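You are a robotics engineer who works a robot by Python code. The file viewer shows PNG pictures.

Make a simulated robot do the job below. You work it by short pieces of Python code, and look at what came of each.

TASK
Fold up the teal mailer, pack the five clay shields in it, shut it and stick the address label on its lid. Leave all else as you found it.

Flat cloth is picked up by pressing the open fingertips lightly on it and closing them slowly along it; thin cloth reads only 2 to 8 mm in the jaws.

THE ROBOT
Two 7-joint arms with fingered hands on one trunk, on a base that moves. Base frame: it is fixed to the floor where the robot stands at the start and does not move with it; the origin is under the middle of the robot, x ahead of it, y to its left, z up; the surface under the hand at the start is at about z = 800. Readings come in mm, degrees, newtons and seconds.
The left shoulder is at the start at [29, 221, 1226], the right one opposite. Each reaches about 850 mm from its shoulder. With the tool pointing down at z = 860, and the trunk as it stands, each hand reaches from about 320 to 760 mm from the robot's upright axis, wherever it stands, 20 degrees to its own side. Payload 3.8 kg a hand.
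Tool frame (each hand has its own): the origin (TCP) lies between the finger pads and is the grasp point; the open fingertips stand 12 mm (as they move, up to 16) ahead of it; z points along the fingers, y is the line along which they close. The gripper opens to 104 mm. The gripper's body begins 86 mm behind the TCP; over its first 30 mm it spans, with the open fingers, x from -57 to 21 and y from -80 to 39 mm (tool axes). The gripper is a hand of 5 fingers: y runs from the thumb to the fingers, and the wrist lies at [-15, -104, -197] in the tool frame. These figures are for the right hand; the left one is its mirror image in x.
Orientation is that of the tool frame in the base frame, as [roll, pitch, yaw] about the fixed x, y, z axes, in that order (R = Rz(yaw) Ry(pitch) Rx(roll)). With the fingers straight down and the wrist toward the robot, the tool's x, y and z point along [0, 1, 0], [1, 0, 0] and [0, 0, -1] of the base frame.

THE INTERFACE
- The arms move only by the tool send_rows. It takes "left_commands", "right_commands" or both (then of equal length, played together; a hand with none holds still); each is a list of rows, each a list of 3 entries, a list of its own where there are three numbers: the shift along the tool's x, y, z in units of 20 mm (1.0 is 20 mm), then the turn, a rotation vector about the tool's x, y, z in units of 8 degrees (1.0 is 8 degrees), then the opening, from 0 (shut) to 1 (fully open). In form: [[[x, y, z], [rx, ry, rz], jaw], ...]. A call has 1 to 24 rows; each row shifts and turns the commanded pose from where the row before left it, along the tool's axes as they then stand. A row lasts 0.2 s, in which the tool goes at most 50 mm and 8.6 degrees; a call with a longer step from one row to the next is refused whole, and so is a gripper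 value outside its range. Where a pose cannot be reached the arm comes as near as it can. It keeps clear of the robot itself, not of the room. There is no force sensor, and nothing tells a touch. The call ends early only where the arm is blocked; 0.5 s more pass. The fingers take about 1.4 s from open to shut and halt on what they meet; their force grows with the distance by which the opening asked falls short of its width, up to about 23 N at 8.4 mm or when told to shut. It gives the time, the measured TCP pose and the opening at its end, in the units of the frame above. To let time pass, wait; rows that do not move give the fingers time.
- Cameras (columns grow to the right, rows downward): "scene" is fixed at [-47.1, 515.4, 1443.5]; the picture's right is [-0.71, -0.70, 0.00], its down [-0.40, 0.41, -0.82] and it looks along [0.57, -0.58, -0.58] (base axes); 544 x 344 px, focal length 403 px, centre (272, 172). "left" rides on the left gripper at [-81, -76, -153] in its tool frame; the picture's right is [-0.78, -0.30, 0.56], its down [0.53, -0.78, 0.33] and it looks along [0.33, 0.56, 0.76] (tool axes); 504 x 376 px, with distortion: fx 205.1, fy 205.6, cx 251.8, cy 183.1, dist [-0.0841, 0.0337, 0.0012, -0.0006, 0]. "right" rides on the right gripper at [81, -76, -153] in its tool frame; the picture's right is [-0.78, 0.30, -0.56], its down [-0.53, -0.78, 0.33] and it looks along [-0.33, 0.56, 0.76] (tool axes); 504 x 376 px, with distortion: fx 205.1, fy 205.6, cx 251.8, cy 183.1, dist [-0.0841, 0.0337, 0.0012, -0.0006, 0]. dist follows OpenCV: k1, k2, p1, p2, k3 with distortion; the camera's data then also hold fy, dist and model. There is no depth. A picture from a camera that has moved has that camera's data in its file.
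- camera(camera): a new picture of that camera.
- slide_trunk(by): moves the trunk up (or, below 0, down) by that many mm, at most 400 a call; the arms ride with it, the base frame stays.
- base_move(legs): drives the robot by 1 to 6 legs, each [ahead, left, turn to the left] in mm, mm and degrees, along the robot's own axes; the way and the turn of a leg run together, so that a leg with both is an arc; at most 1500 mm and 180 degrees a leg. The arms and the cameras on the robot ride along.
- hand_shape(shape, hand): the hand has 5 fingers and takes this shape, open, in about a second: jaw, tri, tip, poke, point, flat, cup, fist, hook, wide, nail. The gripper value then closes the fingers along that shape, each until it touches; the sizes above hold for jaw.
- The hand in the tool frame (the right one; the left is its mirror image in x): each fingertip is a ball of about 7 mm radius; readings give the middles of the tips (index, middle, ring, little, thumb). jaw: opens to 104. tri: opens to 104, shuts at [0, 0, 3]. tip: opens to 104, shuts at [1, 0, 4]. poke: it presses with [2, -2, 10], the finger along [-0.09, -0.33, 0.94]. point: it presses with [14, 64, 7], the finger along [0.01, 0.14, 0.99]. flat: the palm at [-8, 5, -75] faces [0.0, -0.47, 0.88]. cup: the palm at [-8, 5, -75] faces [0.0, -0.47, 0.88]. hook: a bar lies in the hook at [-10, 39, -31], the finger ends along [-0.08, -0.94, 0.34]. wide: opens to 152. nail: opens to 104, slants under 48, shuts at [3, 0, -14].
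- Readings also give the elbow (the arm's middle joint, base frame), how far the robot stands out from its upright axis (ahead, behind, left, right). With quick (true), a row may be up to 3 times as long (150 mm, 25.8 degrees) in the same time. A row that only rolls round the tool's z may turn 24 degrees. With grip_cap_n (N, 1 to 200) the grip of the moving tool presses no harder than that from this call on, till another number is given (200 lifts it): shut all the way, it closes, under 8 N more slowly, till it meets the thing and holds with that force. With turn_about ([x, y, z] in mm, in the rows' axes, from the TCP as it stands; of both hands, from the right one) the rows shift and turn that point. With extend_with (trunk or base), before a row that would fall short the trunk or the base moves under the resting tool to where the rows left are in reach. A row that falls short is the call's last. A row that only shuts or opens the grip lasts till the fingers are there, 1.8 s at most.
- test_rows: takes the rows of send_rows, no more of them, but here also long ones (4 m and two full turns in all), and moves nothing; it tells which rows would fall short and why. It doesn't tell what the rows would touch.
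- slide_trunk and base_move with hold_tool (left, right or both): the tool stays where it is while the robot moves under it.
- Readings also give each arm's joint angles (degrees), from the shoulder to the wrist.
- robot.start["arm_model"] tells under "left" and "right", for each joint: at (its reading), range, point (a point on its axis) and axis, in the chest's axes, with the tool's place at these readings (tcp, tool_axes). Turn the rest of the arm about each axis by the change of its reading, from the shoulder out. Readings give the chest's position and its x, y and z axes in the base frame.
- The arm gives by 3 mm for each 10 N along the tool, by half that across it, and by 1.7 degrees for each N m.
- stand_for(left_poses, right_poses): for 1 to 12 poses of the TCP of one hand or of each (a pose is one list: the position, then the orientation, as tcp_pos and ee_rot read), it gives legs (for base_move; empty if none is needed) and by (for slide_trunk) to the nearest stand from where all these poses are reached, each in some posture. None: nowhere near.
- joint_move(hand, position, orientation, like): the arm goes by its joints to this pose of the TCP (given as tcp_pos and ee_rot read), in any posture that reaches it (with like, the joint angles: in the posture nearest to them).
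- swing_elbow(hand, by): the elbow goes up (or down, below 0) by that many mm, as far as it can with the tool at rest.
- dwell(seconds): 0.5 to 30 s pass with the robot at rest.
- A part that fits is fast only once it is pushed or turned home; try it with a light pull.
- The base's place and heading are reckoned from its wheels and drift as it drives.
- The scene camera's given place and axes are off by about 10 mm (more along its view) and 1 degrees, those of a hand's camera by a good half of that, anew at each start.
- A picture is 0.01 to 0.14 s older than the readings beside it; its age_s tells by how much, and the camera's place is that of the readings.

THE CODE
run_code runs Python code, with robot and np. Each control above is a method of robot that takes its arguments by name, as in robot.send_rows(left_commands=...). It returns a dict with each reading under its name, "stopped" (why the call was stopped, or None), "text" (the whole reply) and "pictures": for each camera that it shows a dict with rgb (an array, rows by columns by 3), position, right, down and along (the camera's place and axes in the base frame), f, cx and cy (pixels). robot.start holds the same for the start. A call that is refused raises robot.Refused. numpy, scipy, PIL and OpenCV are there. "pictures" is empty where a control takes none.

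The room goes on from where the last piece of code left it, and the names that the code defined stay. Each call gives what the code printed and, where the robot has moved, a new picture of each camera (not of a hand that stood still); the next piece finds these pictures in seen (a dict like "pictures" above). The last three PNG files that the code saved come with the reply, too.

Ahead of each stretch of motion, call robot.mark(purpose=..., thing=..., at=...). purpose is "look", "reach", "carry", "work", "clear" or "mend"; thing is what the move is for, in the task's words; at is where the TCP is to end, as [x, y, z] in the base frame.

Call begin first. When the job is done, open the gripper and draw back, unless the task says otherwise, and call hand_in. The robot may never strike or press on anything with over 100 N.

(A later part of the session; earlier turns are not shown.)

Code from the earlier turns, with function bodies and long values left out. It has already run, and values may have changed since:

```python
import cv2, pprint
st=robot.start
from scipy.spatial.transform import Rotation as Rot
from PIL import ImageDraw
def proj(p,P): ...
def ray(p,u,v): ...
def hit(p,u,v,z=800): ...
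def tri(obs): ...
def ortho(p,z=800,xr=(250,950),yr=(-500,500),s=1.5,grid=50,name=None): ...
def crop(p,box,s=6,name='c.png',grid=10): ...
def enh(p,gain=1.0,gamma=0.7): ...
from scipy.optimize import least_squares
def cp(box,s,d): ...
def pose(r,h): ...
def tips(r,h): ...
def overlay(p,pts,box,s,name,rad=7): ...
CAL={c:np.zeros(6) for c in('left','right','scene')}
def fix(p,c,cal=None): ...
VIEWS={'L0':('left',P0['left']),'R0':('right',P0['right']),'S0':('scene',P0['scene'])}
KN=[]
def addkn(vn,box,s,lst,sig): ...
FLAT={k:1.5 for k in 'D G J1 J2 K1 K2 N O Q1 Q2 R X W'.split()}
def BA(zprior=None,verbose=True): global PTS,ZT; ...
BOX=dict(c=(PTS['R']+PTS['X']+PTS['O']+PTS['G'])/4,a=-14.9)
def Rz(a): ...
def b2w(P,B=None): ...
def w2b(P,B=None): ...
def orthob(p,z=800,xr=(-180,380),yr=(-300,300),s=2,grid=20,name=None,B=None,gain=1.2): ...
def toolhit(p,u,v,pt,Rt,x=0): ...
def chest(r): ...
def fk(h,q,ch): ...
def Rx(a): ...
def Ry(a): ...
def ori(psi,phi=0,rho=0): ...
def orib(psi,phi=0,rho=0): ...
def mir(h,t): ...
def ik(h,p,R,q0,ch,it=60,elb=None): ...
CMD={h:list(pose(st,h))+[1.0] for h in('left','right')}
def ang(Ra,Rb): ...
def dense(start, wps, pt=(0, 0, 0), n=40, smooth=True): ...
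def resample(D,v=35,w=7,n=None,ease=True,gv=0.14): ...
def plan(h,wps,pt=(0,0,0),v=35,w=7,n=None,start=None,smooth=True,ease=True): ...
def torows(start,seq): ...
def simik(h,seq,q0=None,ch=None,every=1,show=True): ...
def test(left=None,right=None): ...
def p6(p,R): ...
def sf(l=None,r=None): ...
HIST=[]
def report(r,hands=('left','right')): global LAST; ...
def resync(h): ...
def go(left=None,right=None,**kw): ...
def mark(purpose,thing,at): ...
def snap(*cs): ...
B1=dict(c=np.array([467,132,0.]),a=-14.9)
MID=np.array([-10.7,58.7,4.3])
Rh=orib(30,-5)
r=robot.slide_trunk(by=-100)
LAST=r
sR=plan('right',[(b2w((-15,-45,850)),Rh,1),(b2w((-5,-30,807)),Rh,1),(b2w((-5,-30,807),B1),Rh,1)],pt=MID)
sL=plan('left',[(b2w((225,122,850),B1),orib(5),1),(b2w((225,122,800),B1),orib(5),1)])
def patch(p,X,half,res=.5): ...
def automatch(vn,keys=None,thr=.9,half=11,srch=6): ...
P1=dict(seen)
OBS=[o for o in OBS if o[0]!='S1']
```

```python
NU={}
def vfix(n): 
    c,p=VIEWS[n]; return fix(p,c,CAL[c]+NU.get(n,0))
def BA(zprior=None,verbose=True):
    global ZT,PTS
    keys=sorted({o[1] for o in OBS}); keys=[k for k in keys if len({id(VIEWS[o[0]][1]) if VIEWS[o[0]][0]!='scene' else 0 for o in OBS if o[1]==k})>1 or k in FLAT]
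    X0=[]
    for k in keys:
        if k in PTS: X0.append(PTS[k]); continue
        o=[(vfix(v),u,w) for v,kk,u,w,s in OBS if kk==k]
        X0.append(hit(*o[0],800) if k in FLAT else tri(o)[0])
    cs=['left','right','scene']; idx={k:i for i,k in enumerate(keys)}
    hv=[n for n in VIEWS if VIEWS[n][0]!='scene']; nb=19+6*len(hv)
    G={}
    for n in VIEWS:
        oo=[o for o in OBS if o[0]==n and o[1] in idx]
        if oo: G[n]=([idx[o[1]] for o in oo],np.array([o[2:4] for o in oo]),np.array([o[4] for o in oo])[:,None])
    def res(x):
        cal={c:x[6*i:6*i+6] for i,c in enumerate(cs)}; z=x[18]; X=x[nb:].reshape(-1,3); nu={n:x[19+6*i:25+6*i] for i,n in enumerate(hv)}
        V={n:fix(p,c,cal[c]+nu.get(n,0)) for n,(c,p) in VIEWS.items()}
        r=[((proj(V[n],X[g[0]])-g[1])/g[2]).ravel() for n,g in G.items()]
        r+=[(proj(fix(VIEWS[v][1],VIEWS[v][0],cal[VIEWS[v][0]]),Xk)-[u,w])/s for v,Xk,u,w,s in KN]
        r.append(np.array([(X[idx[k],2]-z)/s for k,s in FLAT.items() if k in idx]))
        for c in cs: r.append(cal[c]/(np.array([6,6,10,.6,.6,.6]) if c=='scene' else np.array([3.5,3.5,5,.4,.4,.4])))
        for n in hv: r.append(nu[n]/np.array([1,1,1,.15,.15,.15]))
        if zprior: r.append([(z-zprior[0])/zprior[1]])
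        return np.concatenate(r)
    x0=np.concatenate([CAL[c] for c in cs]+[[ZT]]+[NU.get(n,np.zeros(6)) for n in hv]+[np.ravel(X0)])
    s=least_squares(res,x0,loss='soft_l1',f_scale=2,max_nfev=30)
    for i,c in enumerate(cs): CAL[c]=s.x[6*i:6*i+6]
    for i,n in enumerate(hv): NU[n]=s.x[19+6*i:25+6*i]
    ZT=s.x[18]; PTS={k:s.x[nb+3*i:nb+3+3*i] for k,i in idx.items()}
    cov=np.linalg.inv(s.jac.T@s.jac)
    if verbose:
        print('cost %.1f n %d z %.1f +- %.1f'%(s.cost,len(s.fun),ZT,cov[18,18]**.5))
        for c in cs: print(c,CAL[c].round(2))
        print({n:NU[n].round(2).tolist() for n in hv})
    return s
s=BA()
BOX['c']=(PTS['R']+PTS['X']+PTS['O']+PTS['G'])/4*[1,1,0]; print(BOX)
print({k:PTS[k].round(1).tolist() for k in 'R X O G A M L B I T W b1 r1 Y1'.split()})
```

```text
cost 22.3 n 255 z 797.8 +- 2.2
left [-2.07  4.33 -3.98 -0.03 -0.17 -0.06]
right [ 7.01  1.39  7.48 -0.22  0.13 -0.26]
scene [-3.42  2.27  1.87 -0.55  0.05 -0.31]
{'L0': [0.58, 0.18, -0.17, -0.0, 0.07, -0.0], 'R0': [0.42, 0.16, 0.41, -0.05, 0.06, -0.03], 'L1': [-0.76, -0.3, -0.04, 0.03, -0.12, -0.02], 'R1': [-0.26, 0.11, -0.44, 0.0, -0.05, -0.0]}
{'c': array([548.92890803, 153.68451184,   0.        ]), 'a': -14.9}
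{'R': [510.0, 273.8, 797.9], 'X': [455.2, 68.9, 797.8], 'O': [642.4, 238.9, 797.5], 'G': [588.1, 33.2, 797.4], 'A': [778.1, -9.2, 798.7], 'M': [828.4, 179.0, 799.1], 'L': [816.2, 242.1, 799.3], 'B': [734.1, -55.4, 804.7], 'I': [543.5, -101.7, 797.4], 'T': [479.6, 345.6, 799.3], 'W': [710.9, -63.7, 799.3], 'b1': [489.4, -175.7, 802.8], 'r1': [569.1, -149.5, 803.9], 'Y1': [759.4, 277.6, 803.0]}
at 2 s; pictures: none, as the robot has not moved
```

```python
mark('reach','teal mailer',b2w((225,122,870),B1))
r=robot.hand_shape(shape='nail',hand='left'); LAST=r; print(r['left_fingertips'],r['left_finger_gap'])
CMD['left'][2]=1.0
sR=plan('right',[(b2w((-25,-60,870)),Rh,1),(b2w((-5,-30,825)),Rh,1)],pt=MID,v=42)
sL=plan('left',[(b2w((228,122,860),B1),orib(0),0.42)],n=len(sR))
r=go(left=sL,right=sR)
print(r['left_fingertips'])
```

```text
[[-0.1, 58.6, 2.9], [8.8, -2.8, -43.5], [25.2, -8.2, -49.7], [36.1, -9.0, -55.4], [-0.3, -59.2, 1.8]] 103.3
left t 5.8 tcp [719.5 194.4 858.6] err [ 0.8  3.1 -1.4] rot [ 0.1  0.3 -0.2] gap 42.4 q [ 64.  13. -20.  60.  28. -73.  -5.] elb [307. 277. 971.]
right t 5.8 tcp [478.3 120.3 831. ] err [ 0.8 -0.9 -3.4] rot [-0.1  0.1  0.1] gap 103.7 q [ 65.   6. -69.  95.  27. -91.  58.] elb [ 304. -222.  958.]
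["left joints allow a turn about the tool's z of: [40.0, -80.0]", "right joints allow a turn about the tool's z of: [80.0, -130.0]"]
[[-0.8, 28.5, -14.4], [8.8, -3.9, -47.6], [25.1, -7.5, -55.1], [36.2, -8.0, -61.9], [-1.2, -27.8, -14.9]]
at 6 s; pictures: scene, right, left
```

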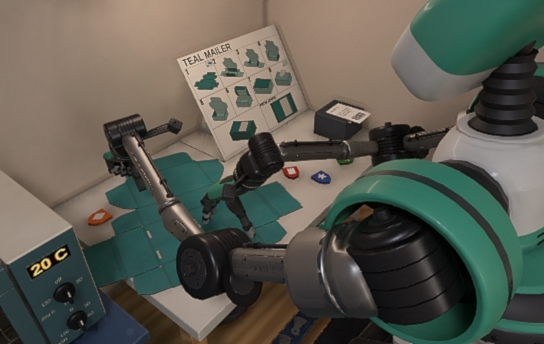

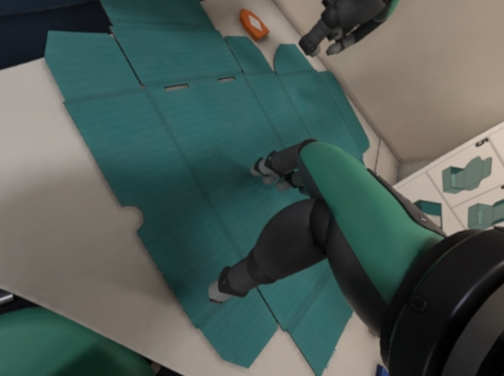

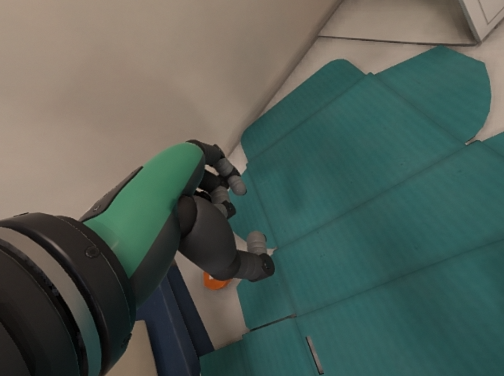

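```python
P2=dict(seen); r2=LAST
for c,n in(('left','L2'),('right','R2')): VIEWS[n]=(c,P2[c]); automatch(n)
s=BA()
for r in HIST[-1:]+[st]:
  for h in('left','right'):
    p,R,pts,ax=fk(h,r[h+'_joint angles'],chest(r)); print(h,(p-pose(r,h)[0]).round(1))
crop(enh(P2['left'],1.5),(195,150,295,300),7,'c1.png')
crop(enh(P2['right'],1.5),(280,0,400,80),11,'c2.png')
crop(enh(P2['right'],1.2),(30,20,290,376),4,'c3.png')
```

```text
L2 matched 2
R2 matched 7
cost 35.4 n 285 z 799.1 +- 1.9
left [-2.24  4.13 -3.41 -0.02 -0.15  0.02]
right [ 5.35  1.62  6.07 -0.13  0.37 -0.22]
scene [-6.15  2.19  4.29 -0.54  0.17 -0.2 ]
{'L0': [0.41, 0.08, -0.3, 0.01, 0.07, 0.03], 'R0': [0.32, -0.01, 0.46, -0.04, 0.03, -0.01], 'L1': [-1.1, -0.31, -0.45, 0.05, -0.14, -0.02], 'R1': [-0.19, -0.2, -0.33, 0.02, -0.05, 0.01], 'L2': [0.31, -0.2, 0.67, -0.0, 0.02, -0.01], 'R2': [-0.63, 0.67, -0.34, -0.03, 0.01, -0.01]}
left [ 0.2 -0.8 -0.3]
right [-0.3  0.1  0.7]
left [-0.9 -0.4  0.7]
right [-2.1  0.1  0. ]
at 6 s; pictures: c1.png, c2.png, c3.png
```

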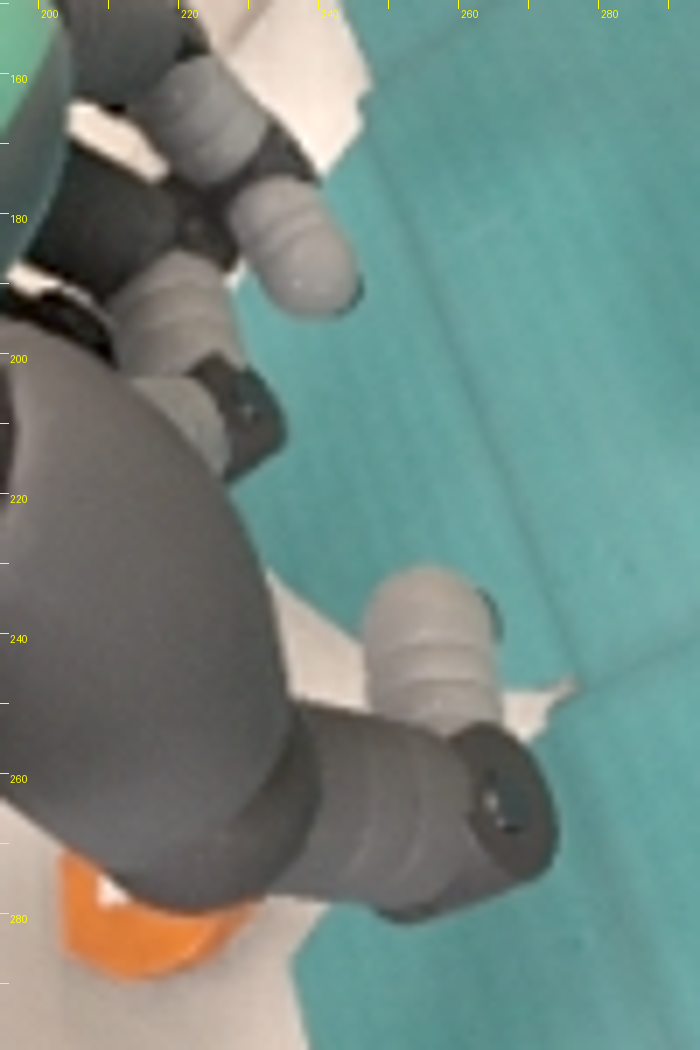

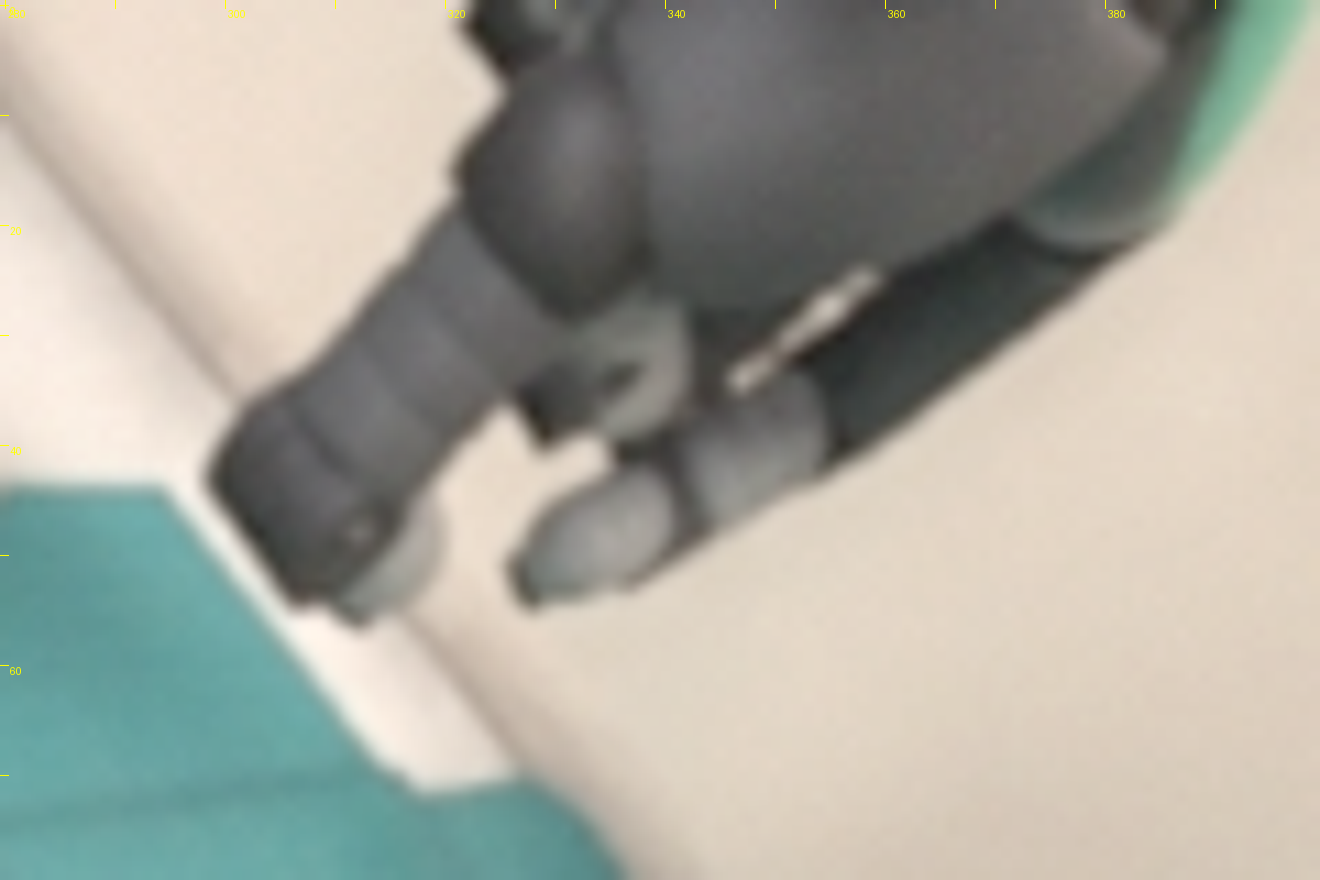

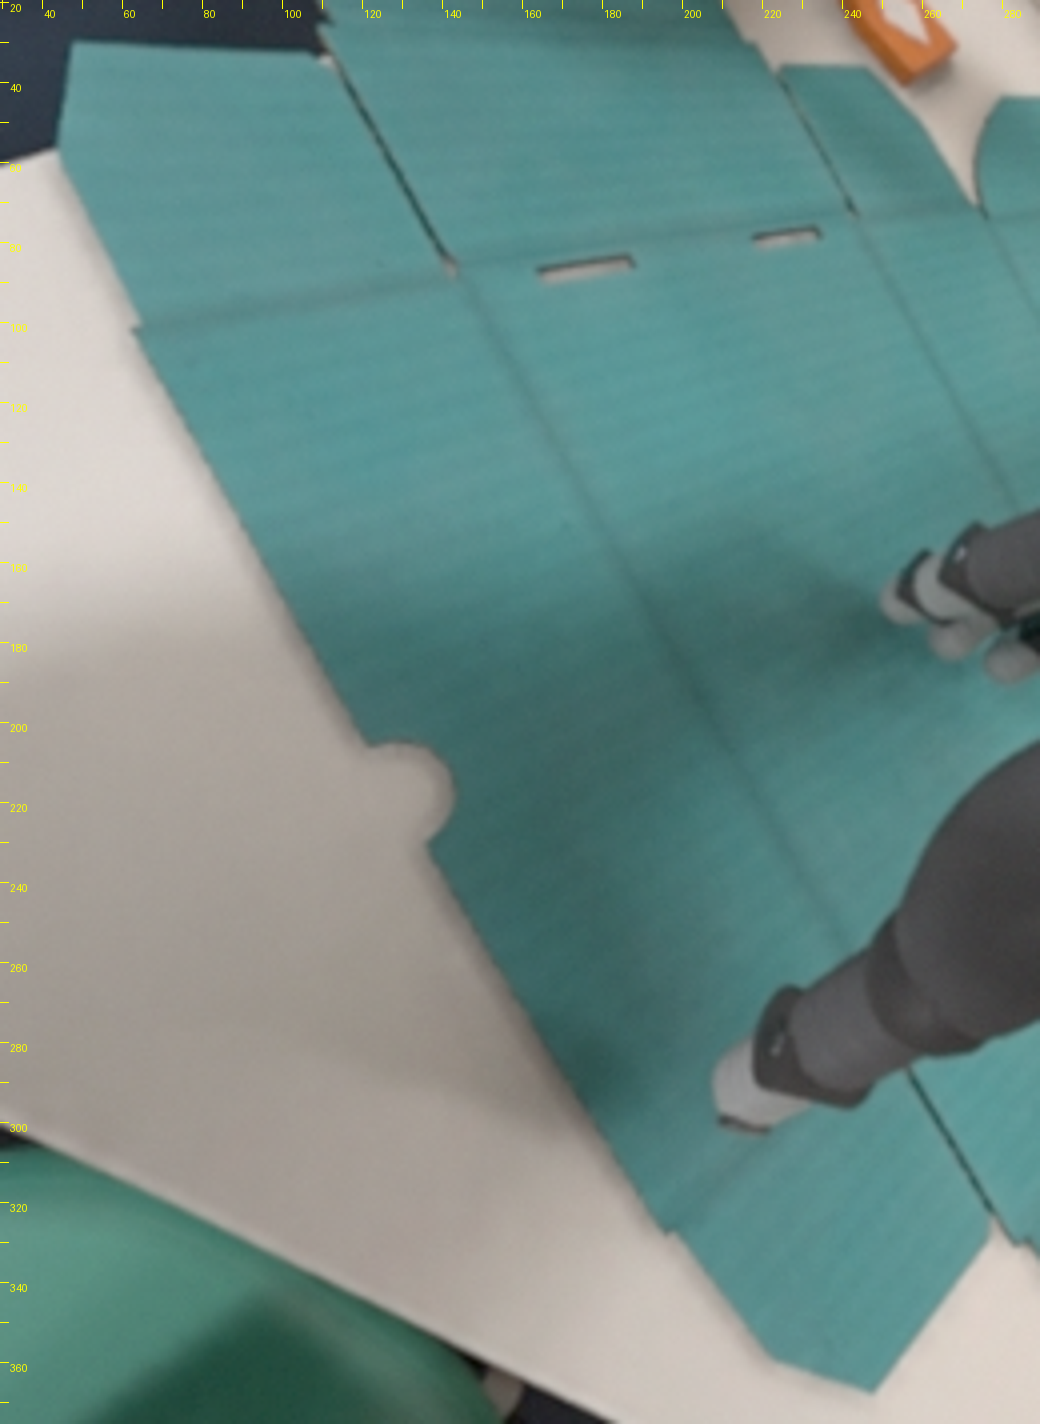

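```python
def meas(h,r=None):
    r=r or LAST; p,R=pose(r,h); pf=fk(h,r[h+'_joint angles'],chest(r))[0]; return (p+pf)/2,R
def adapt(h,k=.5):
    p,R=meas(h); CMD[h][0]=CMD[h][0]+k*(p-CMD[h][0]); CMD[h][1]=Rot.from_rotvec(k*.6*Rot.from_matrix(R@CMD[h][1].T).as_rotvec()).as_matrix()@CMD[h][1]
adapt('left',.8); adapt('right',.8)
BOX['c']=(PTS['R']+PTS['X']+PTS['O']+PTS['G'])/4*[1,1,0]; print(BOX, np.degrees(np.arctan2(*(PTS['R']+PTS['O']-PTS['X']-PTS['G'])[:2])))
tgt=b2w((-5,-30,803.5)); mark('reach','teal mailer',tgt-Rh@MID)
r=go(right=plan('right',[(tgt,Rh,1)],pt=MID,v=10))
print(r['right_fingertips'],tips(r,'right').round(1),(meas('right')[0]-CMD['right'][0]).round(1))
```

```text
{'c': array([549.31544166, 153.77748813,   0.        ]), 'a': -14.9} 14.96799430919917
left t 6.8 tcp [718.8 193.1 858.8] err [-0.6 -0.3  0. ] rot [ 0.1  0.1 -0.1] gap 43.8 q [ 64.  13. -20.  60.  28. -73.  -5.] elb [307. 278. 975.]
right t 6.8 tcp [478.1 121.1 817.9] err [ 0.2 -0.2  5. ] rot [ 0.1 -0.8  0.1] gap 103.0 q [ 63.   6. -70.  95.  25. -89.  58.] elb [ 301. -224.  952.]
["right joints allow a turn about the tool's z of: [50.0, -130.0]"]
[[6.5, 57.9, 3.1], [-10.1, 59.0, 2.9], [-28.2, 59.3, -0.2], [-43.9, 57.2, -18.9], [0.3, -59.3, 1.6]] [[531.9 142.4 810.6]
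 [537.3 126.7 810.7]
 [542.6 109.4 813.8]
 [546.   94.1 832.6]
 [420.8 105.9 820.6]] [-0.9  0.8  5.9]
at 7 s; pictures: scene, right
```

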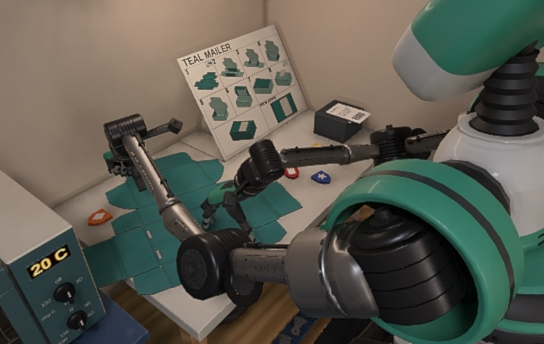

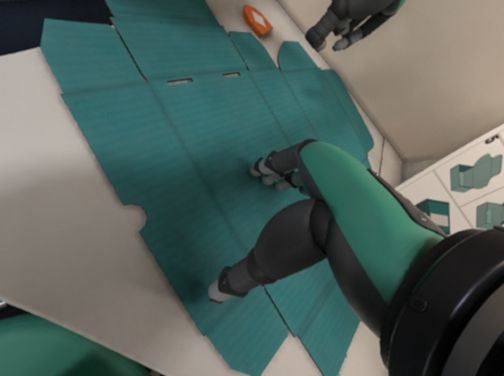

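```python
s=BA(zprior=(802.5,1.0))
BOX['c']=(PTS['R']+PTS['X']+PTS['O']+PTS['G'])/4*[1,1,0]; print(BOX)
p0=CMD['right'][0]+CMD['right'][1]@MID; Rr=CMD['right'][1]
d=B1['c']-BOX['c']
mark('carry','teal mailer',CMD['right'][0]+d)
sq=[(CMD['right'][0]+[0,0,2.5],Rr,1)]
sq+=plan('right',[(p0+[-42,1,2.5],Rr,1),(p0+d+[0,0,2.5],Rr,1)],pt=MID,v=16,start=sq[0])
r=go(right=sq)
print(r['right_fingertips'],tips(r,'right').round(1),(meas('right')[0]-CMD['right'][0]).round(1))
P3=snap()
orthob(fix(P3['scene'],'scene'),ZT,s=2,name='c1.png',B=B1)
orthob(fix(P3['right'],'right'),ZT,s=2,name='c2.png',B=B1)
orthob(fix(P3['left'],'left'),ZT,s=3,xr=(60,380),yr=(-200,220),name='c3.png',B=B1)
```

```text
cost 36.6 n 286 z 801.7 +- 1.0
left [-2.47  4.03 -4.46 -0.06 -0.17  0.05]
right [ 5.6   1.31  4.68 -0.1   0.32 -0.18]
scene [-6.93  2.69  5.77 -0.47  0.21 -0.16]
{'L0': [0.28, 0.18, -0.21, -0.0, 0.05, 0.03], 'R0': [0.22, -0.06, 0.5, -0.04, 0.01, -0.02], 'L1': [-1.42, -0.21, -0.59, 0.04, -0.17, -0.02], 'R1': [-0.31, -0.28, -0.39, 0.04, -0.07, 0.01], 'L2': [0.31, -0.22, 0.56, 0.0, 0.02, -0.02], 'R2': [-0.38, 0.8, -0.43, -0.04, 0.05, 0.01]}
{'c': array([548.51582133, 153.91070021,   0.        ]), 'a': -14.9}
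left t 8.6 tcp [719.2 193.4 858.8] err [-0.2 -0.   0. ] rot [ 0.1  0.1 -0.1] gap 43.8 q [ 64.  13. -20.  60.  28. -73.  -5.] elb [308. 281. 974.]
right t 8.6 tcp [398.4  99.9 817.6] err [2.  0.5 2.2] rot [ 0.4 -1.   0.3] gap 103.5 q [ 59.  12. -74. 113.  22. -97.  66.] elb [ 285. -254.  931.]
["right joints allow a turn about the tool's z of: [100.0, -230.0]"]
[[6.5, 57.9, 3.1], [-9.7, 59.1, 3.9], [-28.2, 59.3, -0.2], [-43.9, 57.2, -18.9], [0.3, -59.3, 1.6]] [[452.2 121.5 810.6]
 [457.6 106.1 809.7]
 [462.9  88.4 813.7]
 [466.3  73.  832.5]
 [341.2  84.4 820. ]] [1.4 0.  2.7]
at 9 s; pictures: scene, right, c1.png, c2.png, c3.png
```

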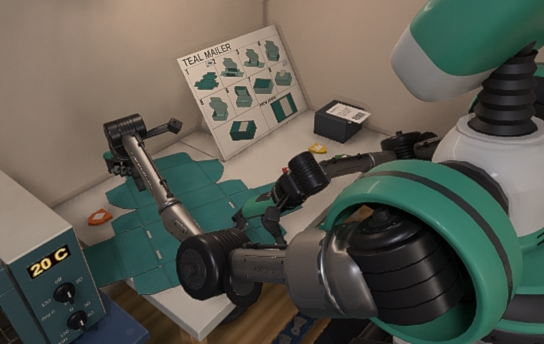

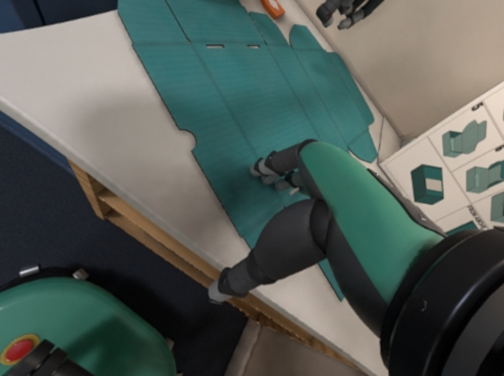

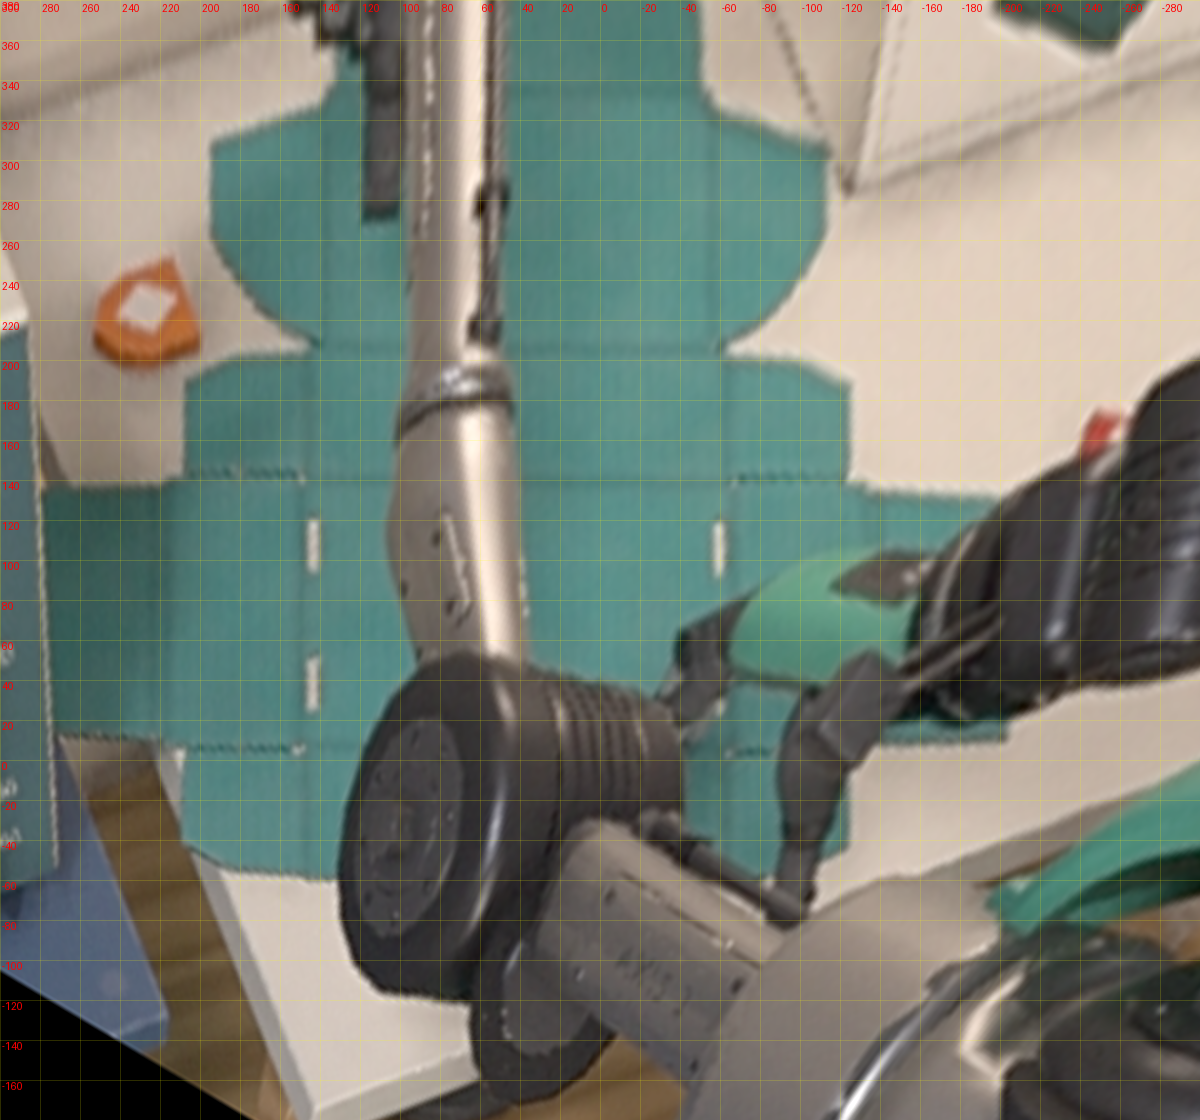

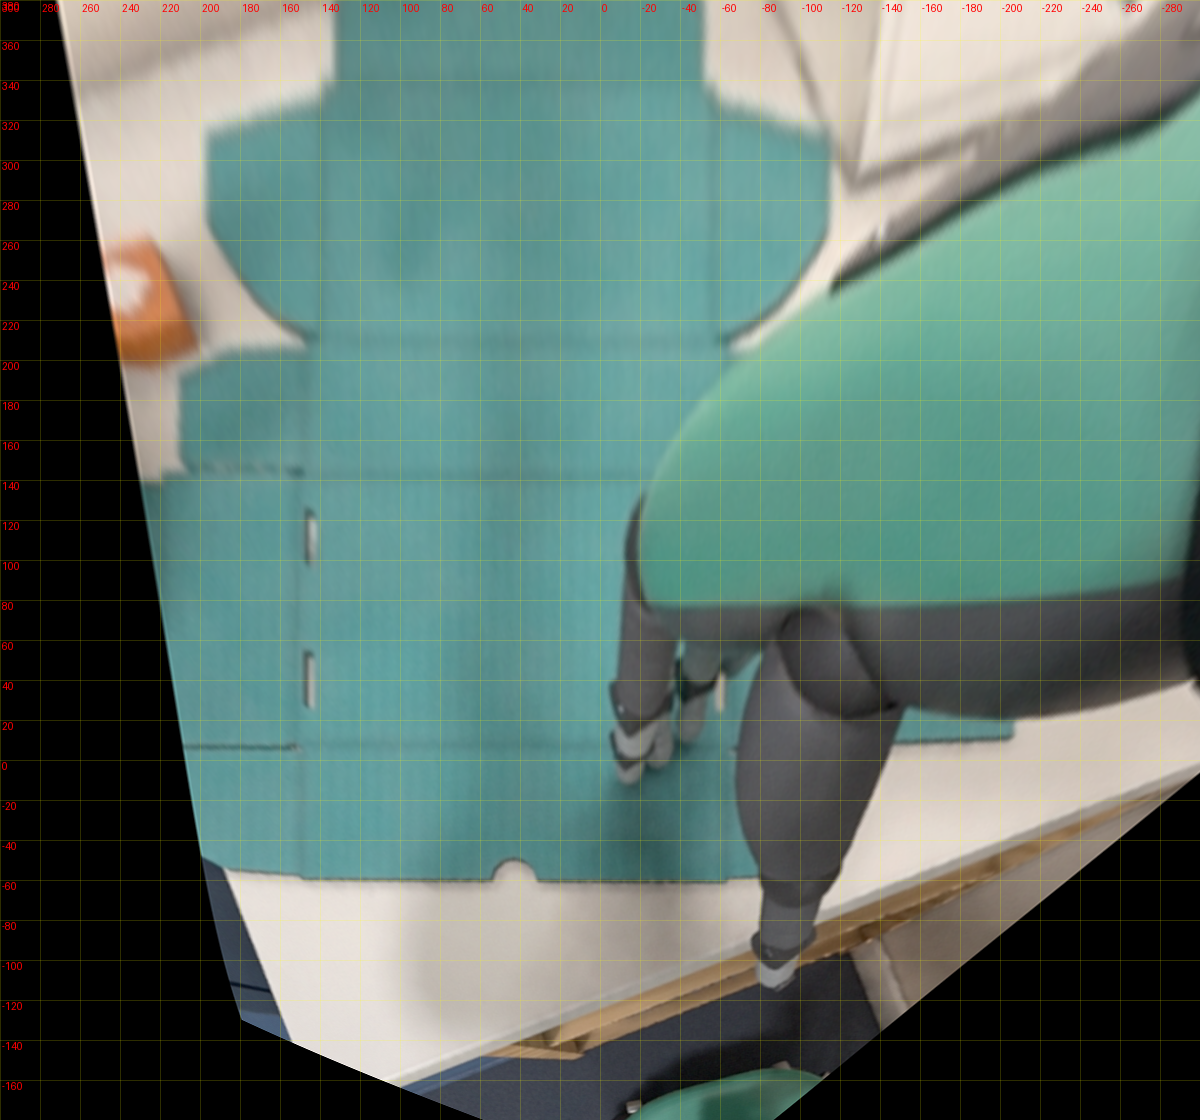

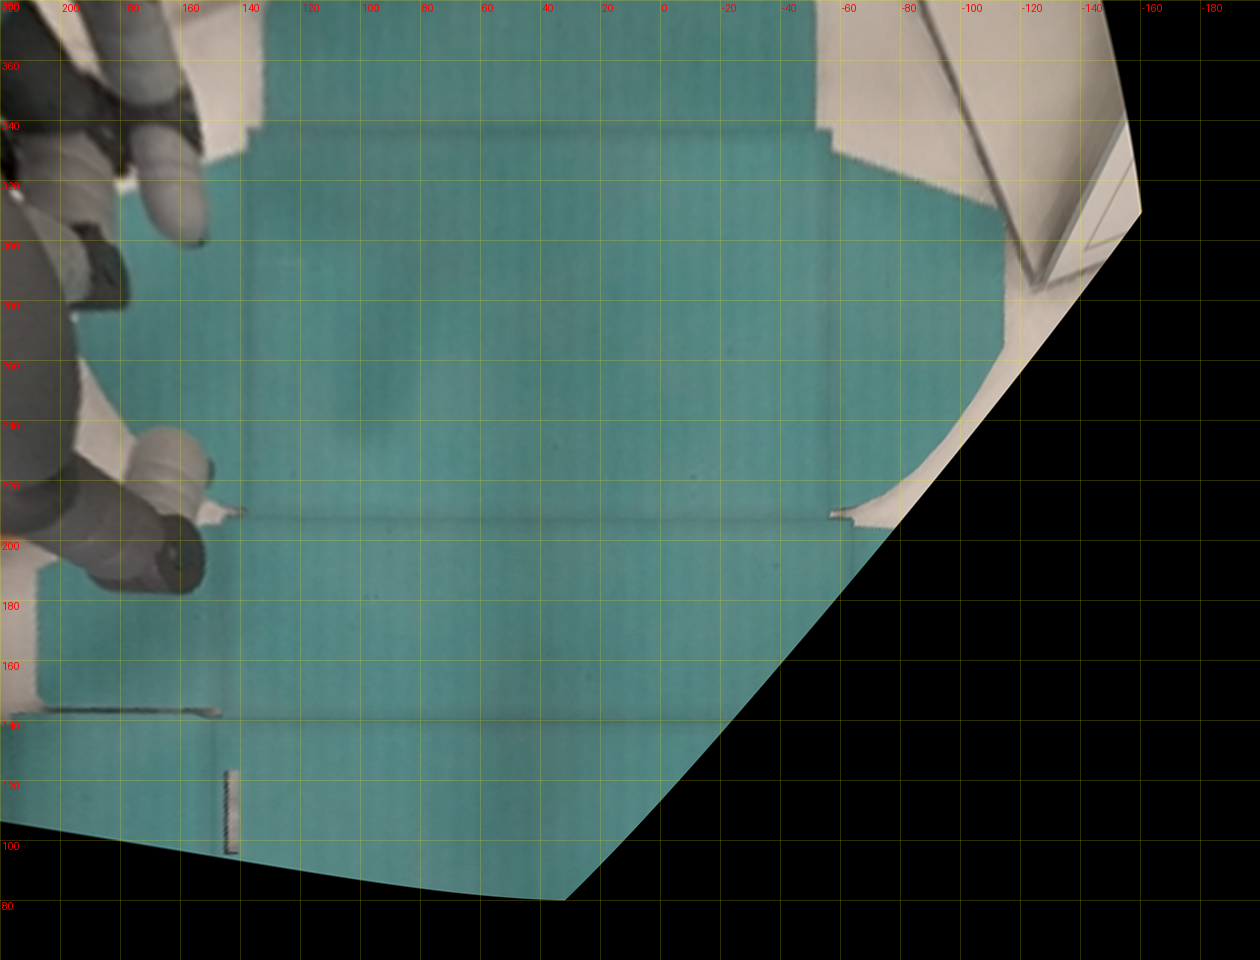

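```python
mark('mend','teal mailer',CMD['right'][0]+[70,0,16])
r=go(right=plan('right',[(CMD['right'][0]+[0,0,16],CMD['right'][1],1)],v=12))
print((meas('right')[0]-CMD['right'][0]).round(1),r['right_fingertips'])
b0=np.array(r['robot x, y, heading'])
r=robot.base_move(legs=[[70,0,0]]); print(r['text'])
for h in CMD: CMD[h][0]=CMD[h][0]+[70,0,0]
report(r)
for h in CMD: print((meas(h)[0]-CMD[h][0]).round(1))
```

```text
left t 9.6 tcp [718.5 193.3 858.9] err [-0.9 -0.1  0.1] rot [ 0.1  0.1 -0.1] gap 43.8 q [ 64.  13. -20.  60.  28. -73.  -5.] elb [308. 281. 974.]
right t 9.6 tcp [396.1  98.9 833.5] err [-0.3 -0.5  2.1] rot [ 0.  -0.1  0.1] gap 103.8 q [  60.   11.  -72.  114.   24. -100.   66.] elb [ 288. -250.  936.]
["right joints allow a turn about the tool's z of: [100.0, -230.0]"]
[ 0.3 -1.2  1.4] [[6.5, 57.9, 3.1], [-11.2, 58.1, 4.4], [-28.2, 59.3, -0.2], [-43.9, 57.2, -18.9], [-0.4, -60.1, 1.7]]
t: 11.3
left_tcp_pos: [790.2, 193.2, 858.5]
left_ee_rot: [-179.5, -0.2, 75.0]
left_finger_gap: 44.2
left_shape: nail
left_fingertips: [[-1.4, 29.1, -13.7], [8.4, -3.4, -46.8], [25.3, -7.3, -55.1], [36.3, -7.9, -61.0], [-0.8, -29.6, -14.8]]
left_joint angles: [64.0, 13.4, -19.7, 60.0, 28.0, -73.0, -4.8]
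left_elbow: [375.9, 277.6, 973.0]
right_tcp_pos: [468.0, 97.9, 830.9]
right_ee_rot: [-175.0, 0.0, 105.1]
right_finger_gap: 103.4
right_shape: jaw
right_fingertips: [[6.5, 57.9, 3.1], [-11.5, 59.0, 4.3], [-28.2, 59.3, -0.2], [-43.9, 57.2, -18.9], [-0.4, -60.1, 1.7]]
right_joint angles: [59.6, 11.2, -72.1, 113.6, 23.7, -99.7, 65.5]
right_elbow: [356.9, -250.1, 935.9]
trunk travel left (down, up): [-199.0, 257.0]
robot x, y, heading: [69.8, 0.2, -0.1]
stands out: [786.0, 366.0, 345.0, 317.0]
chest position: [90.3, -0.5, 1124.3]
chest axes: [[0.9847, -0.0006, -0.1743], [0.0006, 1.0, -0.0001], [0.1743, 0.0, 0.9847]]
left t 11.3 tcp [790.2 193.2 858.5] err [ 0.8 -0.2 -0.3] rot [ 0.3  0.3 -0. ] gap 44.2 q [ 64.  13. -20.  60.  28. -73.  -5.] elb [376. 278. 973.]
right t 11.3 tcp [468.   97.9 830.9] err [ 1.6 -1.5 -0.5] rot [-0.  0. -0.] gap 103.4 q [  60.   11.  -72.  114.   24. -100.   66.] elb [ 357. -250.  936.]
[-0.  -0.2 -0.6]
[ 0.6 -1.3 -0.1]
at 11 s; pictures: scene, right, left
```

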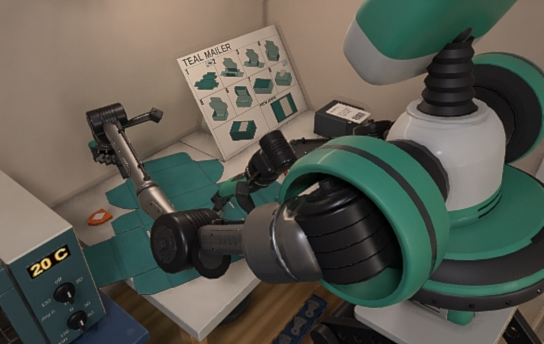

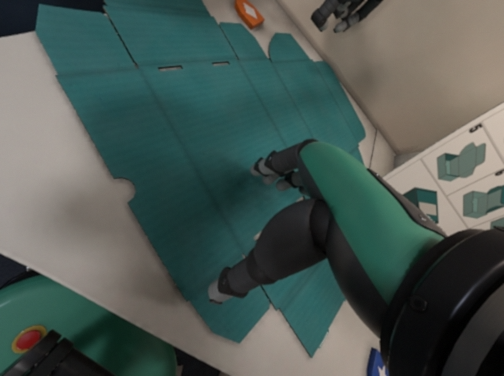

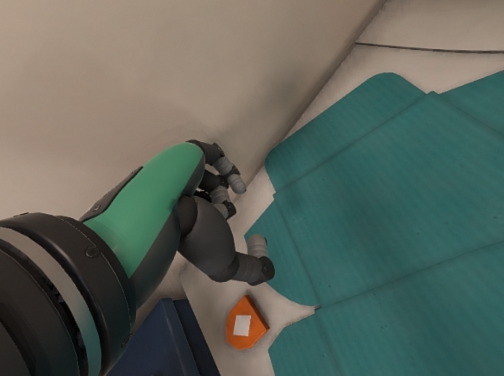

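```python
P4=dict(seen)
for c,n in(('left','L4'),('right','R4')): VIEWS[n]=(c,P4[c]); automatch(n,thr=.85)
ZB=802.0
ANG=dict(front=0,back=0,lid=0,tuck=0,wingL=0,wingR=0,earFL=0,earFR=0,earBL=0,earBR=0,outL=0,outR=0,topL=0,topR=0,inL=0,inR=0)
def Hm(p,ax,a):
    R=Rot.from_rotvec(np.array(ax,float)*np.radians(a)).as_matrix(); T=np.eye(4); T[:3,:3]=R; T[:3,3]=np.array(p,float)-R@np.array(p,float); return T
def frames(A):
    F={'base':np.eye(4)}
    F['front']=Hm((-67,0,0),(0,1,0),A['front']); F['back']=Hm((67,0,0),(0,-1,0),A['back'])
    F['lid']=F['back']@Hm((133.5,0,0),(0,-1,0),A['lid']); F['tuck']=F['lid']@Hm((263.5,0,0),(0,-1,0),A['tuck'])
    for s,k in((1,'L'),(-1,'R')):
        F['wing'+k]=F['lid']@Hm((0,97*s,0),(s,0,0),A['wing'+k])
        F['earF'+k]=F['front']@Hm((0,105*s,0),(s,0,0),A['earF'+k]); F['earB'+k]=F['back']@Hm((0,105*s,0),(s,0,0),A['earB'+k])
        F['out'+k]=Hm((0,108.5*s,0),(s,0,0),A['out'+k]); F['top'+k]=F['out'+k]@Hm((0,176*s,0),(s,0,0),A['top'+k]); F['in'+k]=F['top'+k]@Hm((0,183*s,0),(s,0,0),A['in'+k])
    return F
POLY={'base':[(-67,-108.5),(-67,108.5),(67,108.5),(67,-108.5)],'front':[(-67,-105),(-133.5,-105),(-133.5,-10.5),(-126,-7.4),(-123,0),(-126,7.4),(-133.5,10.5),(-133.5,105),(-67,105)],
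 'back':[(67,-105),(133.5,-105),(133.5,105),(67,105)],'lid':[(133.5,-97),(263.5,-97),(263.5,97),(133.5,97)],'tuck':[(263.5,-92),(305,-92),(318,-87),(324,-74),(324,74),(318,87),(305,92),(263.5,92)]}
for s,k in((1,'L'),(-1,'R')):
    m=lambda l:[(a,b*s) for a,b in l]
    POLY['wing'+k]=m([(137,97),(141,113),(153,128),(170,141),(191,155),(237,155),(257,97)])
    POLY['earB'+k]=m([(70,105),(70,167.5),(116,167.5),(129,142),(131,105)]); POLY['earF'+k]=m([(-70,105),(-70,167.5),(-116,167.5),(-129,142),(-131,105)])
    POLY['out'+k]=m([(-67.5,108.5),(-67.5,176),(67.5,176),(67.5,108.5)]); POLY['top'+k]=m([(-63.5,176),(-63.5,183),(63.5,183),(63.5,176)])
    POLY['in'+k]=m([(-63.5,183),(-61,247.5),(61,247.5),(63.5,183)])
def pp(name,uv,A=None,B=None,off=0):
    T=frames(A or ANG)[name]; uv=np.atleast_2d(np.array(uv,float)); X=np.c_[uv,np.full(len(uv),off)]@T[:3,:3].T+T[:3,3]
    return np.squeeze(b2w(X+[0,0,ZB],B))
def drawbox(p,box=None,s=3,name=None,A=None,B=None,pts=(),gain=1.3,only=None):
    box=box or (0,0,p['rgb'].shape[1],p['rgb'].shape[0])
    im=crop(enh(p,gain),box,s,None,grid=10 if s>3 else 20); d=ImageDraw.Draw(im,'RGBA')
    for n,pl in POLY.items():
        if only is not None and n not in only: continue
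        X=pp(n,pl,A,B); X=np.vstack([np.linspace(X[i],X[(i+1)%len(X)],8) for i in range(len(X))])
        uv=(proj(p,X)-box[:2]+.5)*s
        if not np.isnan(uv).any(): d.line([tuple(x) for x in uv],fill=(255,40,0,170))
    for X in pts:
        u,v=proj(p,X)
        if np.isnan(u): continue
        r=7*p['f']/((X-p['position'])@p['along'])*s
        c=((u-box[0]+.5)*s,(v-box[1]+.5)*s); d.ellipse([c[0]-r,c[1]-r,c[0]+r,c[1]+r],outline=(255,255,0))
    if name: im.save(name)
    return im
s=BA(zprior=(802.5,1.0)); BOX['c']=(PTS['R']+PTS['X']+PTS['O']+PTS['G'])/4*[1,1,0]; print(BOX)
drawbox(vfix('L4'),(195,130,345,330),6,'c1.png',pts=tips(LAST,'left')[[0,4]])
drawbox(vfix('R4'),None,3,'c2.png',pts=list(tips(LAST,'left')[[0,4]])+list(tips(LAST,'right')))
print(w2b(tips(LAST,'left')).round(1),w2b(tips(LAST,'right')).round(1))
```

```text
L4 matched 5
R4 matched 10
cost 64.8 n 328 z 801.7 +- 0.9
left [-1.9   4.17 -4.75 -0.09 -0.25  0.13]
right [ 5.75  0.74  4.68 -0.14  0.36 -0.33]
scene [-7.01  1.53  5.79 -0.53  0.23 -0.2 ]
{'L0': [0.64, 0.04, -0.11, 0.05, 0.11, 0.05], 'R0': [0.16, 0.02, 0.36, -0.03, 0.0, 0.0], 'L1': [-1.14, -0.41, -0.76, 0.07, -0.14, -0.01], 'R1': [-0.27, -0.06, -0.66, 0.04, -0.08, 0.03], 'L2': [0.5, -0.44, 0.13, 0.04, 0.06, -0.01], 'R2': [-0.06, 1.02, -0.56, -0.06, 0.03, 0.01], 'L4': [-0.43, 0.92, 0.38, -0.18, -0.1, -0.02], 'R4': [-0.13, -0.72, 0.58, 0.02, 0.05, -0.07]}
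{'c': array([548.26450427, 153.61589256,   0.        ]), 'a': -14.9}
[[252.8  99.  871.9]
 [220.6 108.7 905.4]
 [216.8 125.6 913.7]
 [216.3 136.6 919.7]
 [194.2  99.7 873.6]] [[ -16.8  -40.1  822.8]
 [  -6.9  -55.2  821.5]
 [   2.   -69.4  825.9]
 [   9.5  -83.2  844.7]
 [-115.  -104.8  834.4]]
at 11 s; pictures: c1.png, c2.png
```

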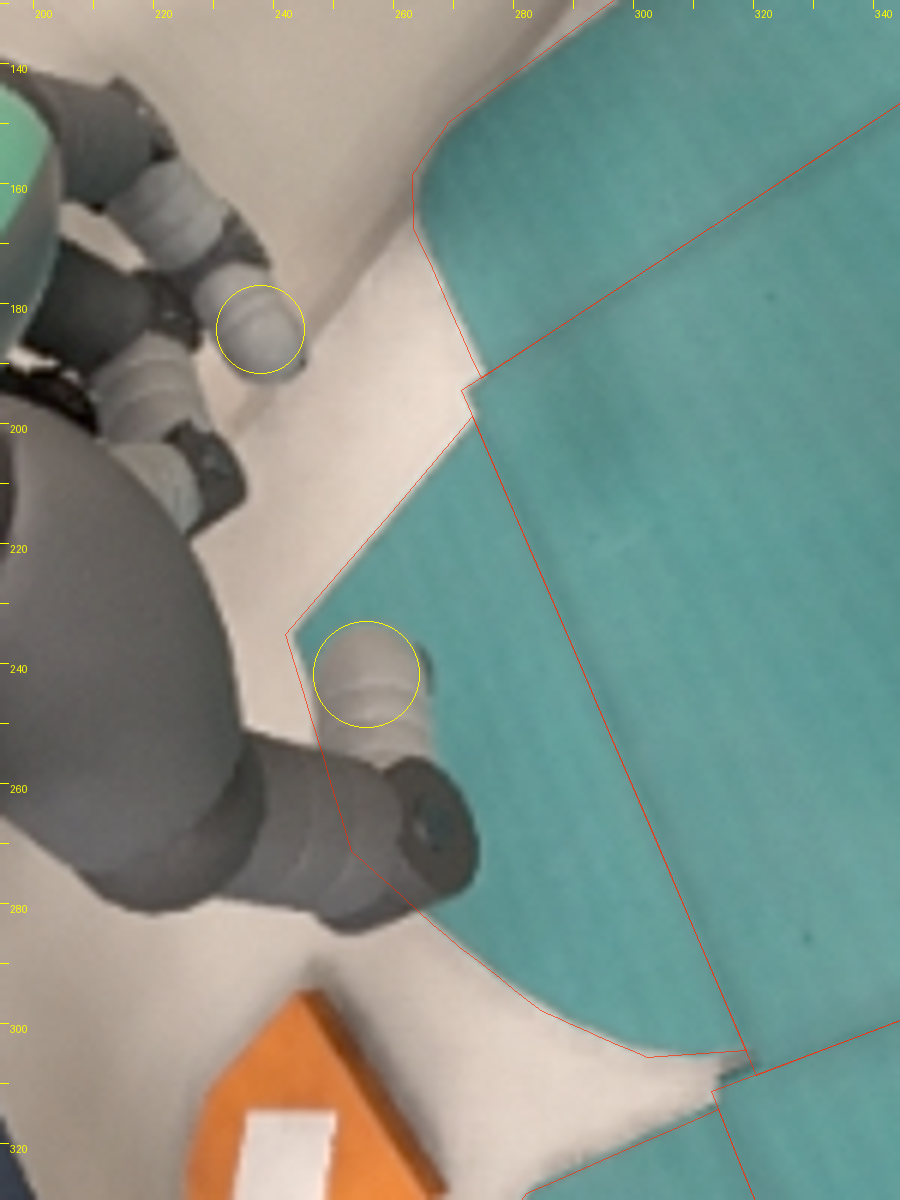

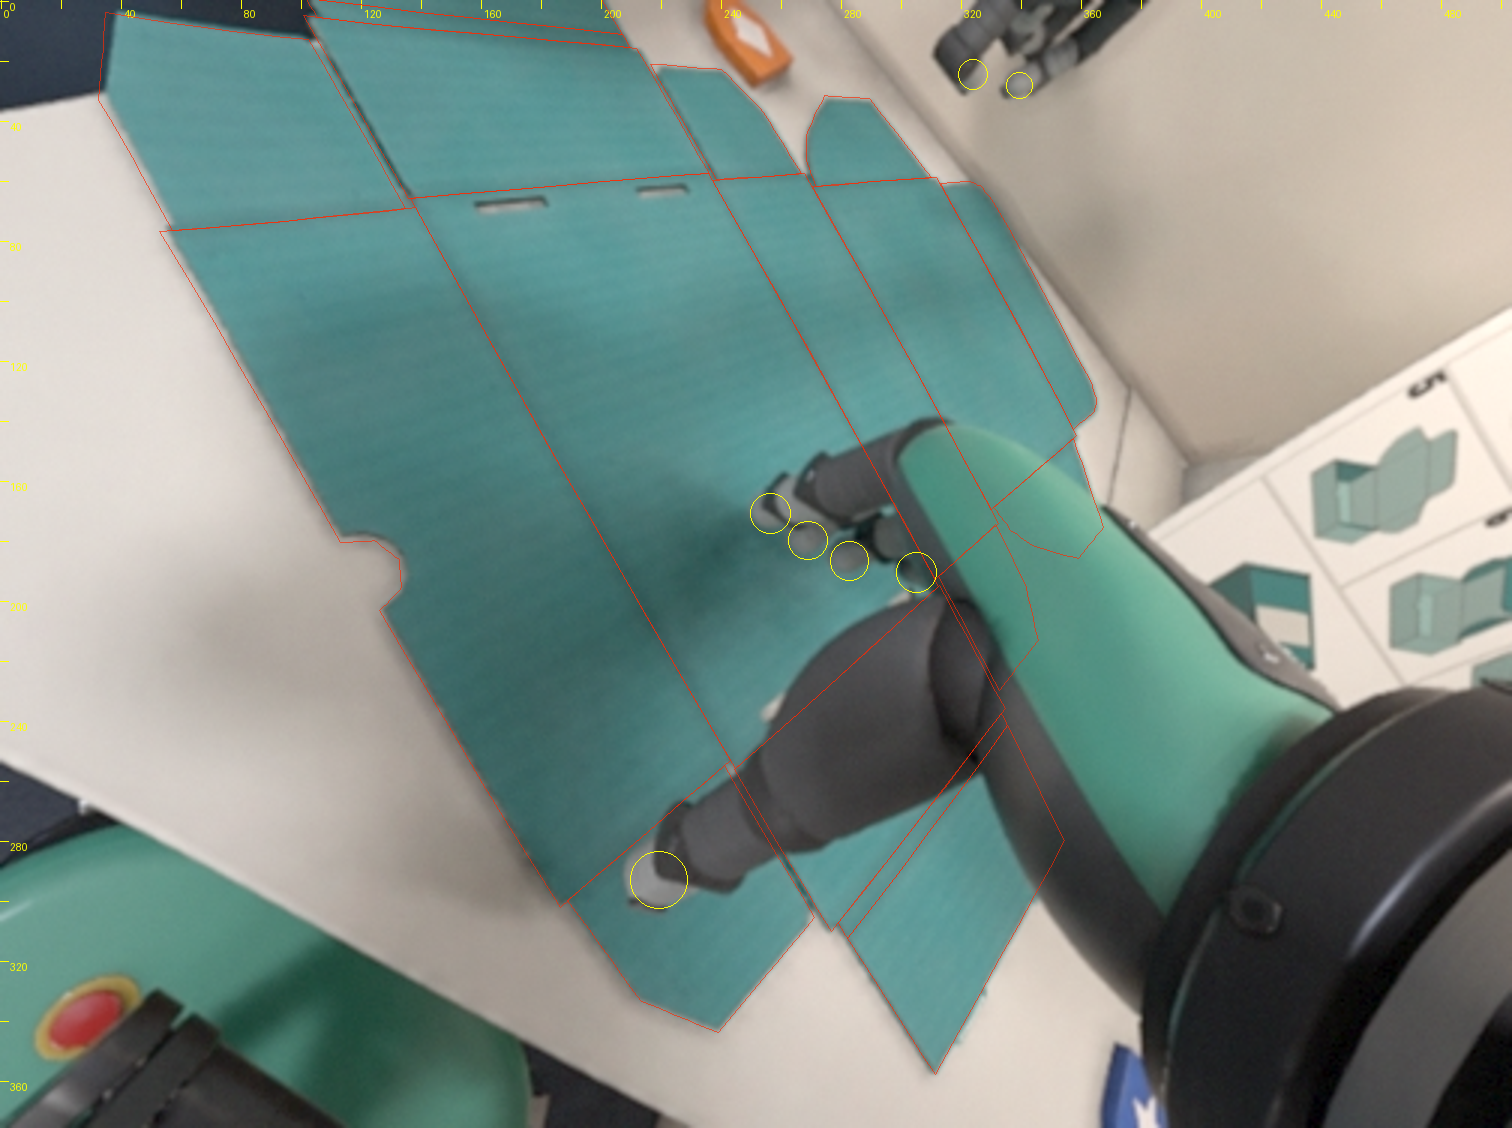

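```python
adapt('left',.5);adapt('right',.5)
IDXL=np.array([-1.2,28.9,-14.0])
nW=np.array([np.cos(np.radians(19)),np.sin(np.radians(19)),0]); E0=np.array([248.5,120,0.])
RL=orib(19,-5)
tL=b2w(E0+9*nW+[0,0,808.5])
mark('reach','teal mailer',tL-RL@IDXL)
sL=plan('left',[(tL+[0,0,14],RL,.42),(tL,RL,.42)],pt=IDXL,v=14,w=6)
tR=b2w((-4,-50,807.5))
sR=plan('right',[(tR,Rh,1)],pt=MID,n=len(sL))
test(sL,sR)
r=go(sL,sR)
for h in CMD: print((meas(h)[0]-CMD[h][0]).round(1),w2b(tips(r,h)).round(1).tolist(),r[h+'_fingertips'])
P=snap(); drawbox(fix(P['left'],'left'),(205,150,305,290),8,'c1.png',pts=tips(LAST,'left')[[0,4]])
```

```text
every row is in reach
left fingertips at the last pose, as now bent (base frame): [[828.0, 206.0, 809.0], [797.0, 214.0, 845.0], [794.0, 230.0, 853.0], [793.0, 241.0, 859.0], [769.0, 202.0, 815.0]]
right fingertips at the last pose, as now bent (base frame): [[526.0, 121.0, 810.0], [531.0, 105.0, 809.0], [536.0, 89.0, 813.0], [540.0, 74.0, 832.0], [414.0, 85.0, 821.0]]
left t 12.9 tcp [797.7 206.5 798.3] err [-0.5  1.1  1.2] rot [ 0.  -0.  -0.2] gap 44.2 q [ 66.   9. -22.  47.  16. -68.  14.] elb [387. 256. 976.]
right t 12.9 tcp [471.6 100.5 819.1] err [-1.1 -1.   2.2] rot [ 0.  -0.5  0. ] gap 103.2 q [ 59.  11. -73. 112.  22. -97.  65.] elb [ 356. -250.  932.]
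["left joints allow a turn about the tool's z of: [30.0, -40.0]", "right joints allow a turn about the tool's z of: [30.0, -200.0]"]
[0.4 0.6 0.8] [[256.5, 123.6, 809.4], [225.4, 123.4, 845.2], [217.0, 138.4, 853.8], [213.3, 148.8, 859.8], [201.0, 105.4, 815.6]] [[-1.4, 29.1, -13.7], [8.4, -3.4, -46.8], [25.3, -7.3, -55.1], [36.3, -7.9, -61.0], [-0.8, -29.6, -14.8]]
[ 0.2 -0.8  2.1] [[-13.9, -36.7, 811.5], [-5.2, -52.3, 810.5], [4.9, -65.9, 814.7], [12.2, -79.8, 833.5], [-112.2, -101.4, 822.1]] [[6.5, 57.9, 3.1], [-11.4, 57.7, 4.1], [-28.2, 59.3, -0.2], [-43.9, 57.2, -18.9], [-0.4, -60.1, 1.7]]
at 13 s; pictures: scene, right, left, c1.png
```

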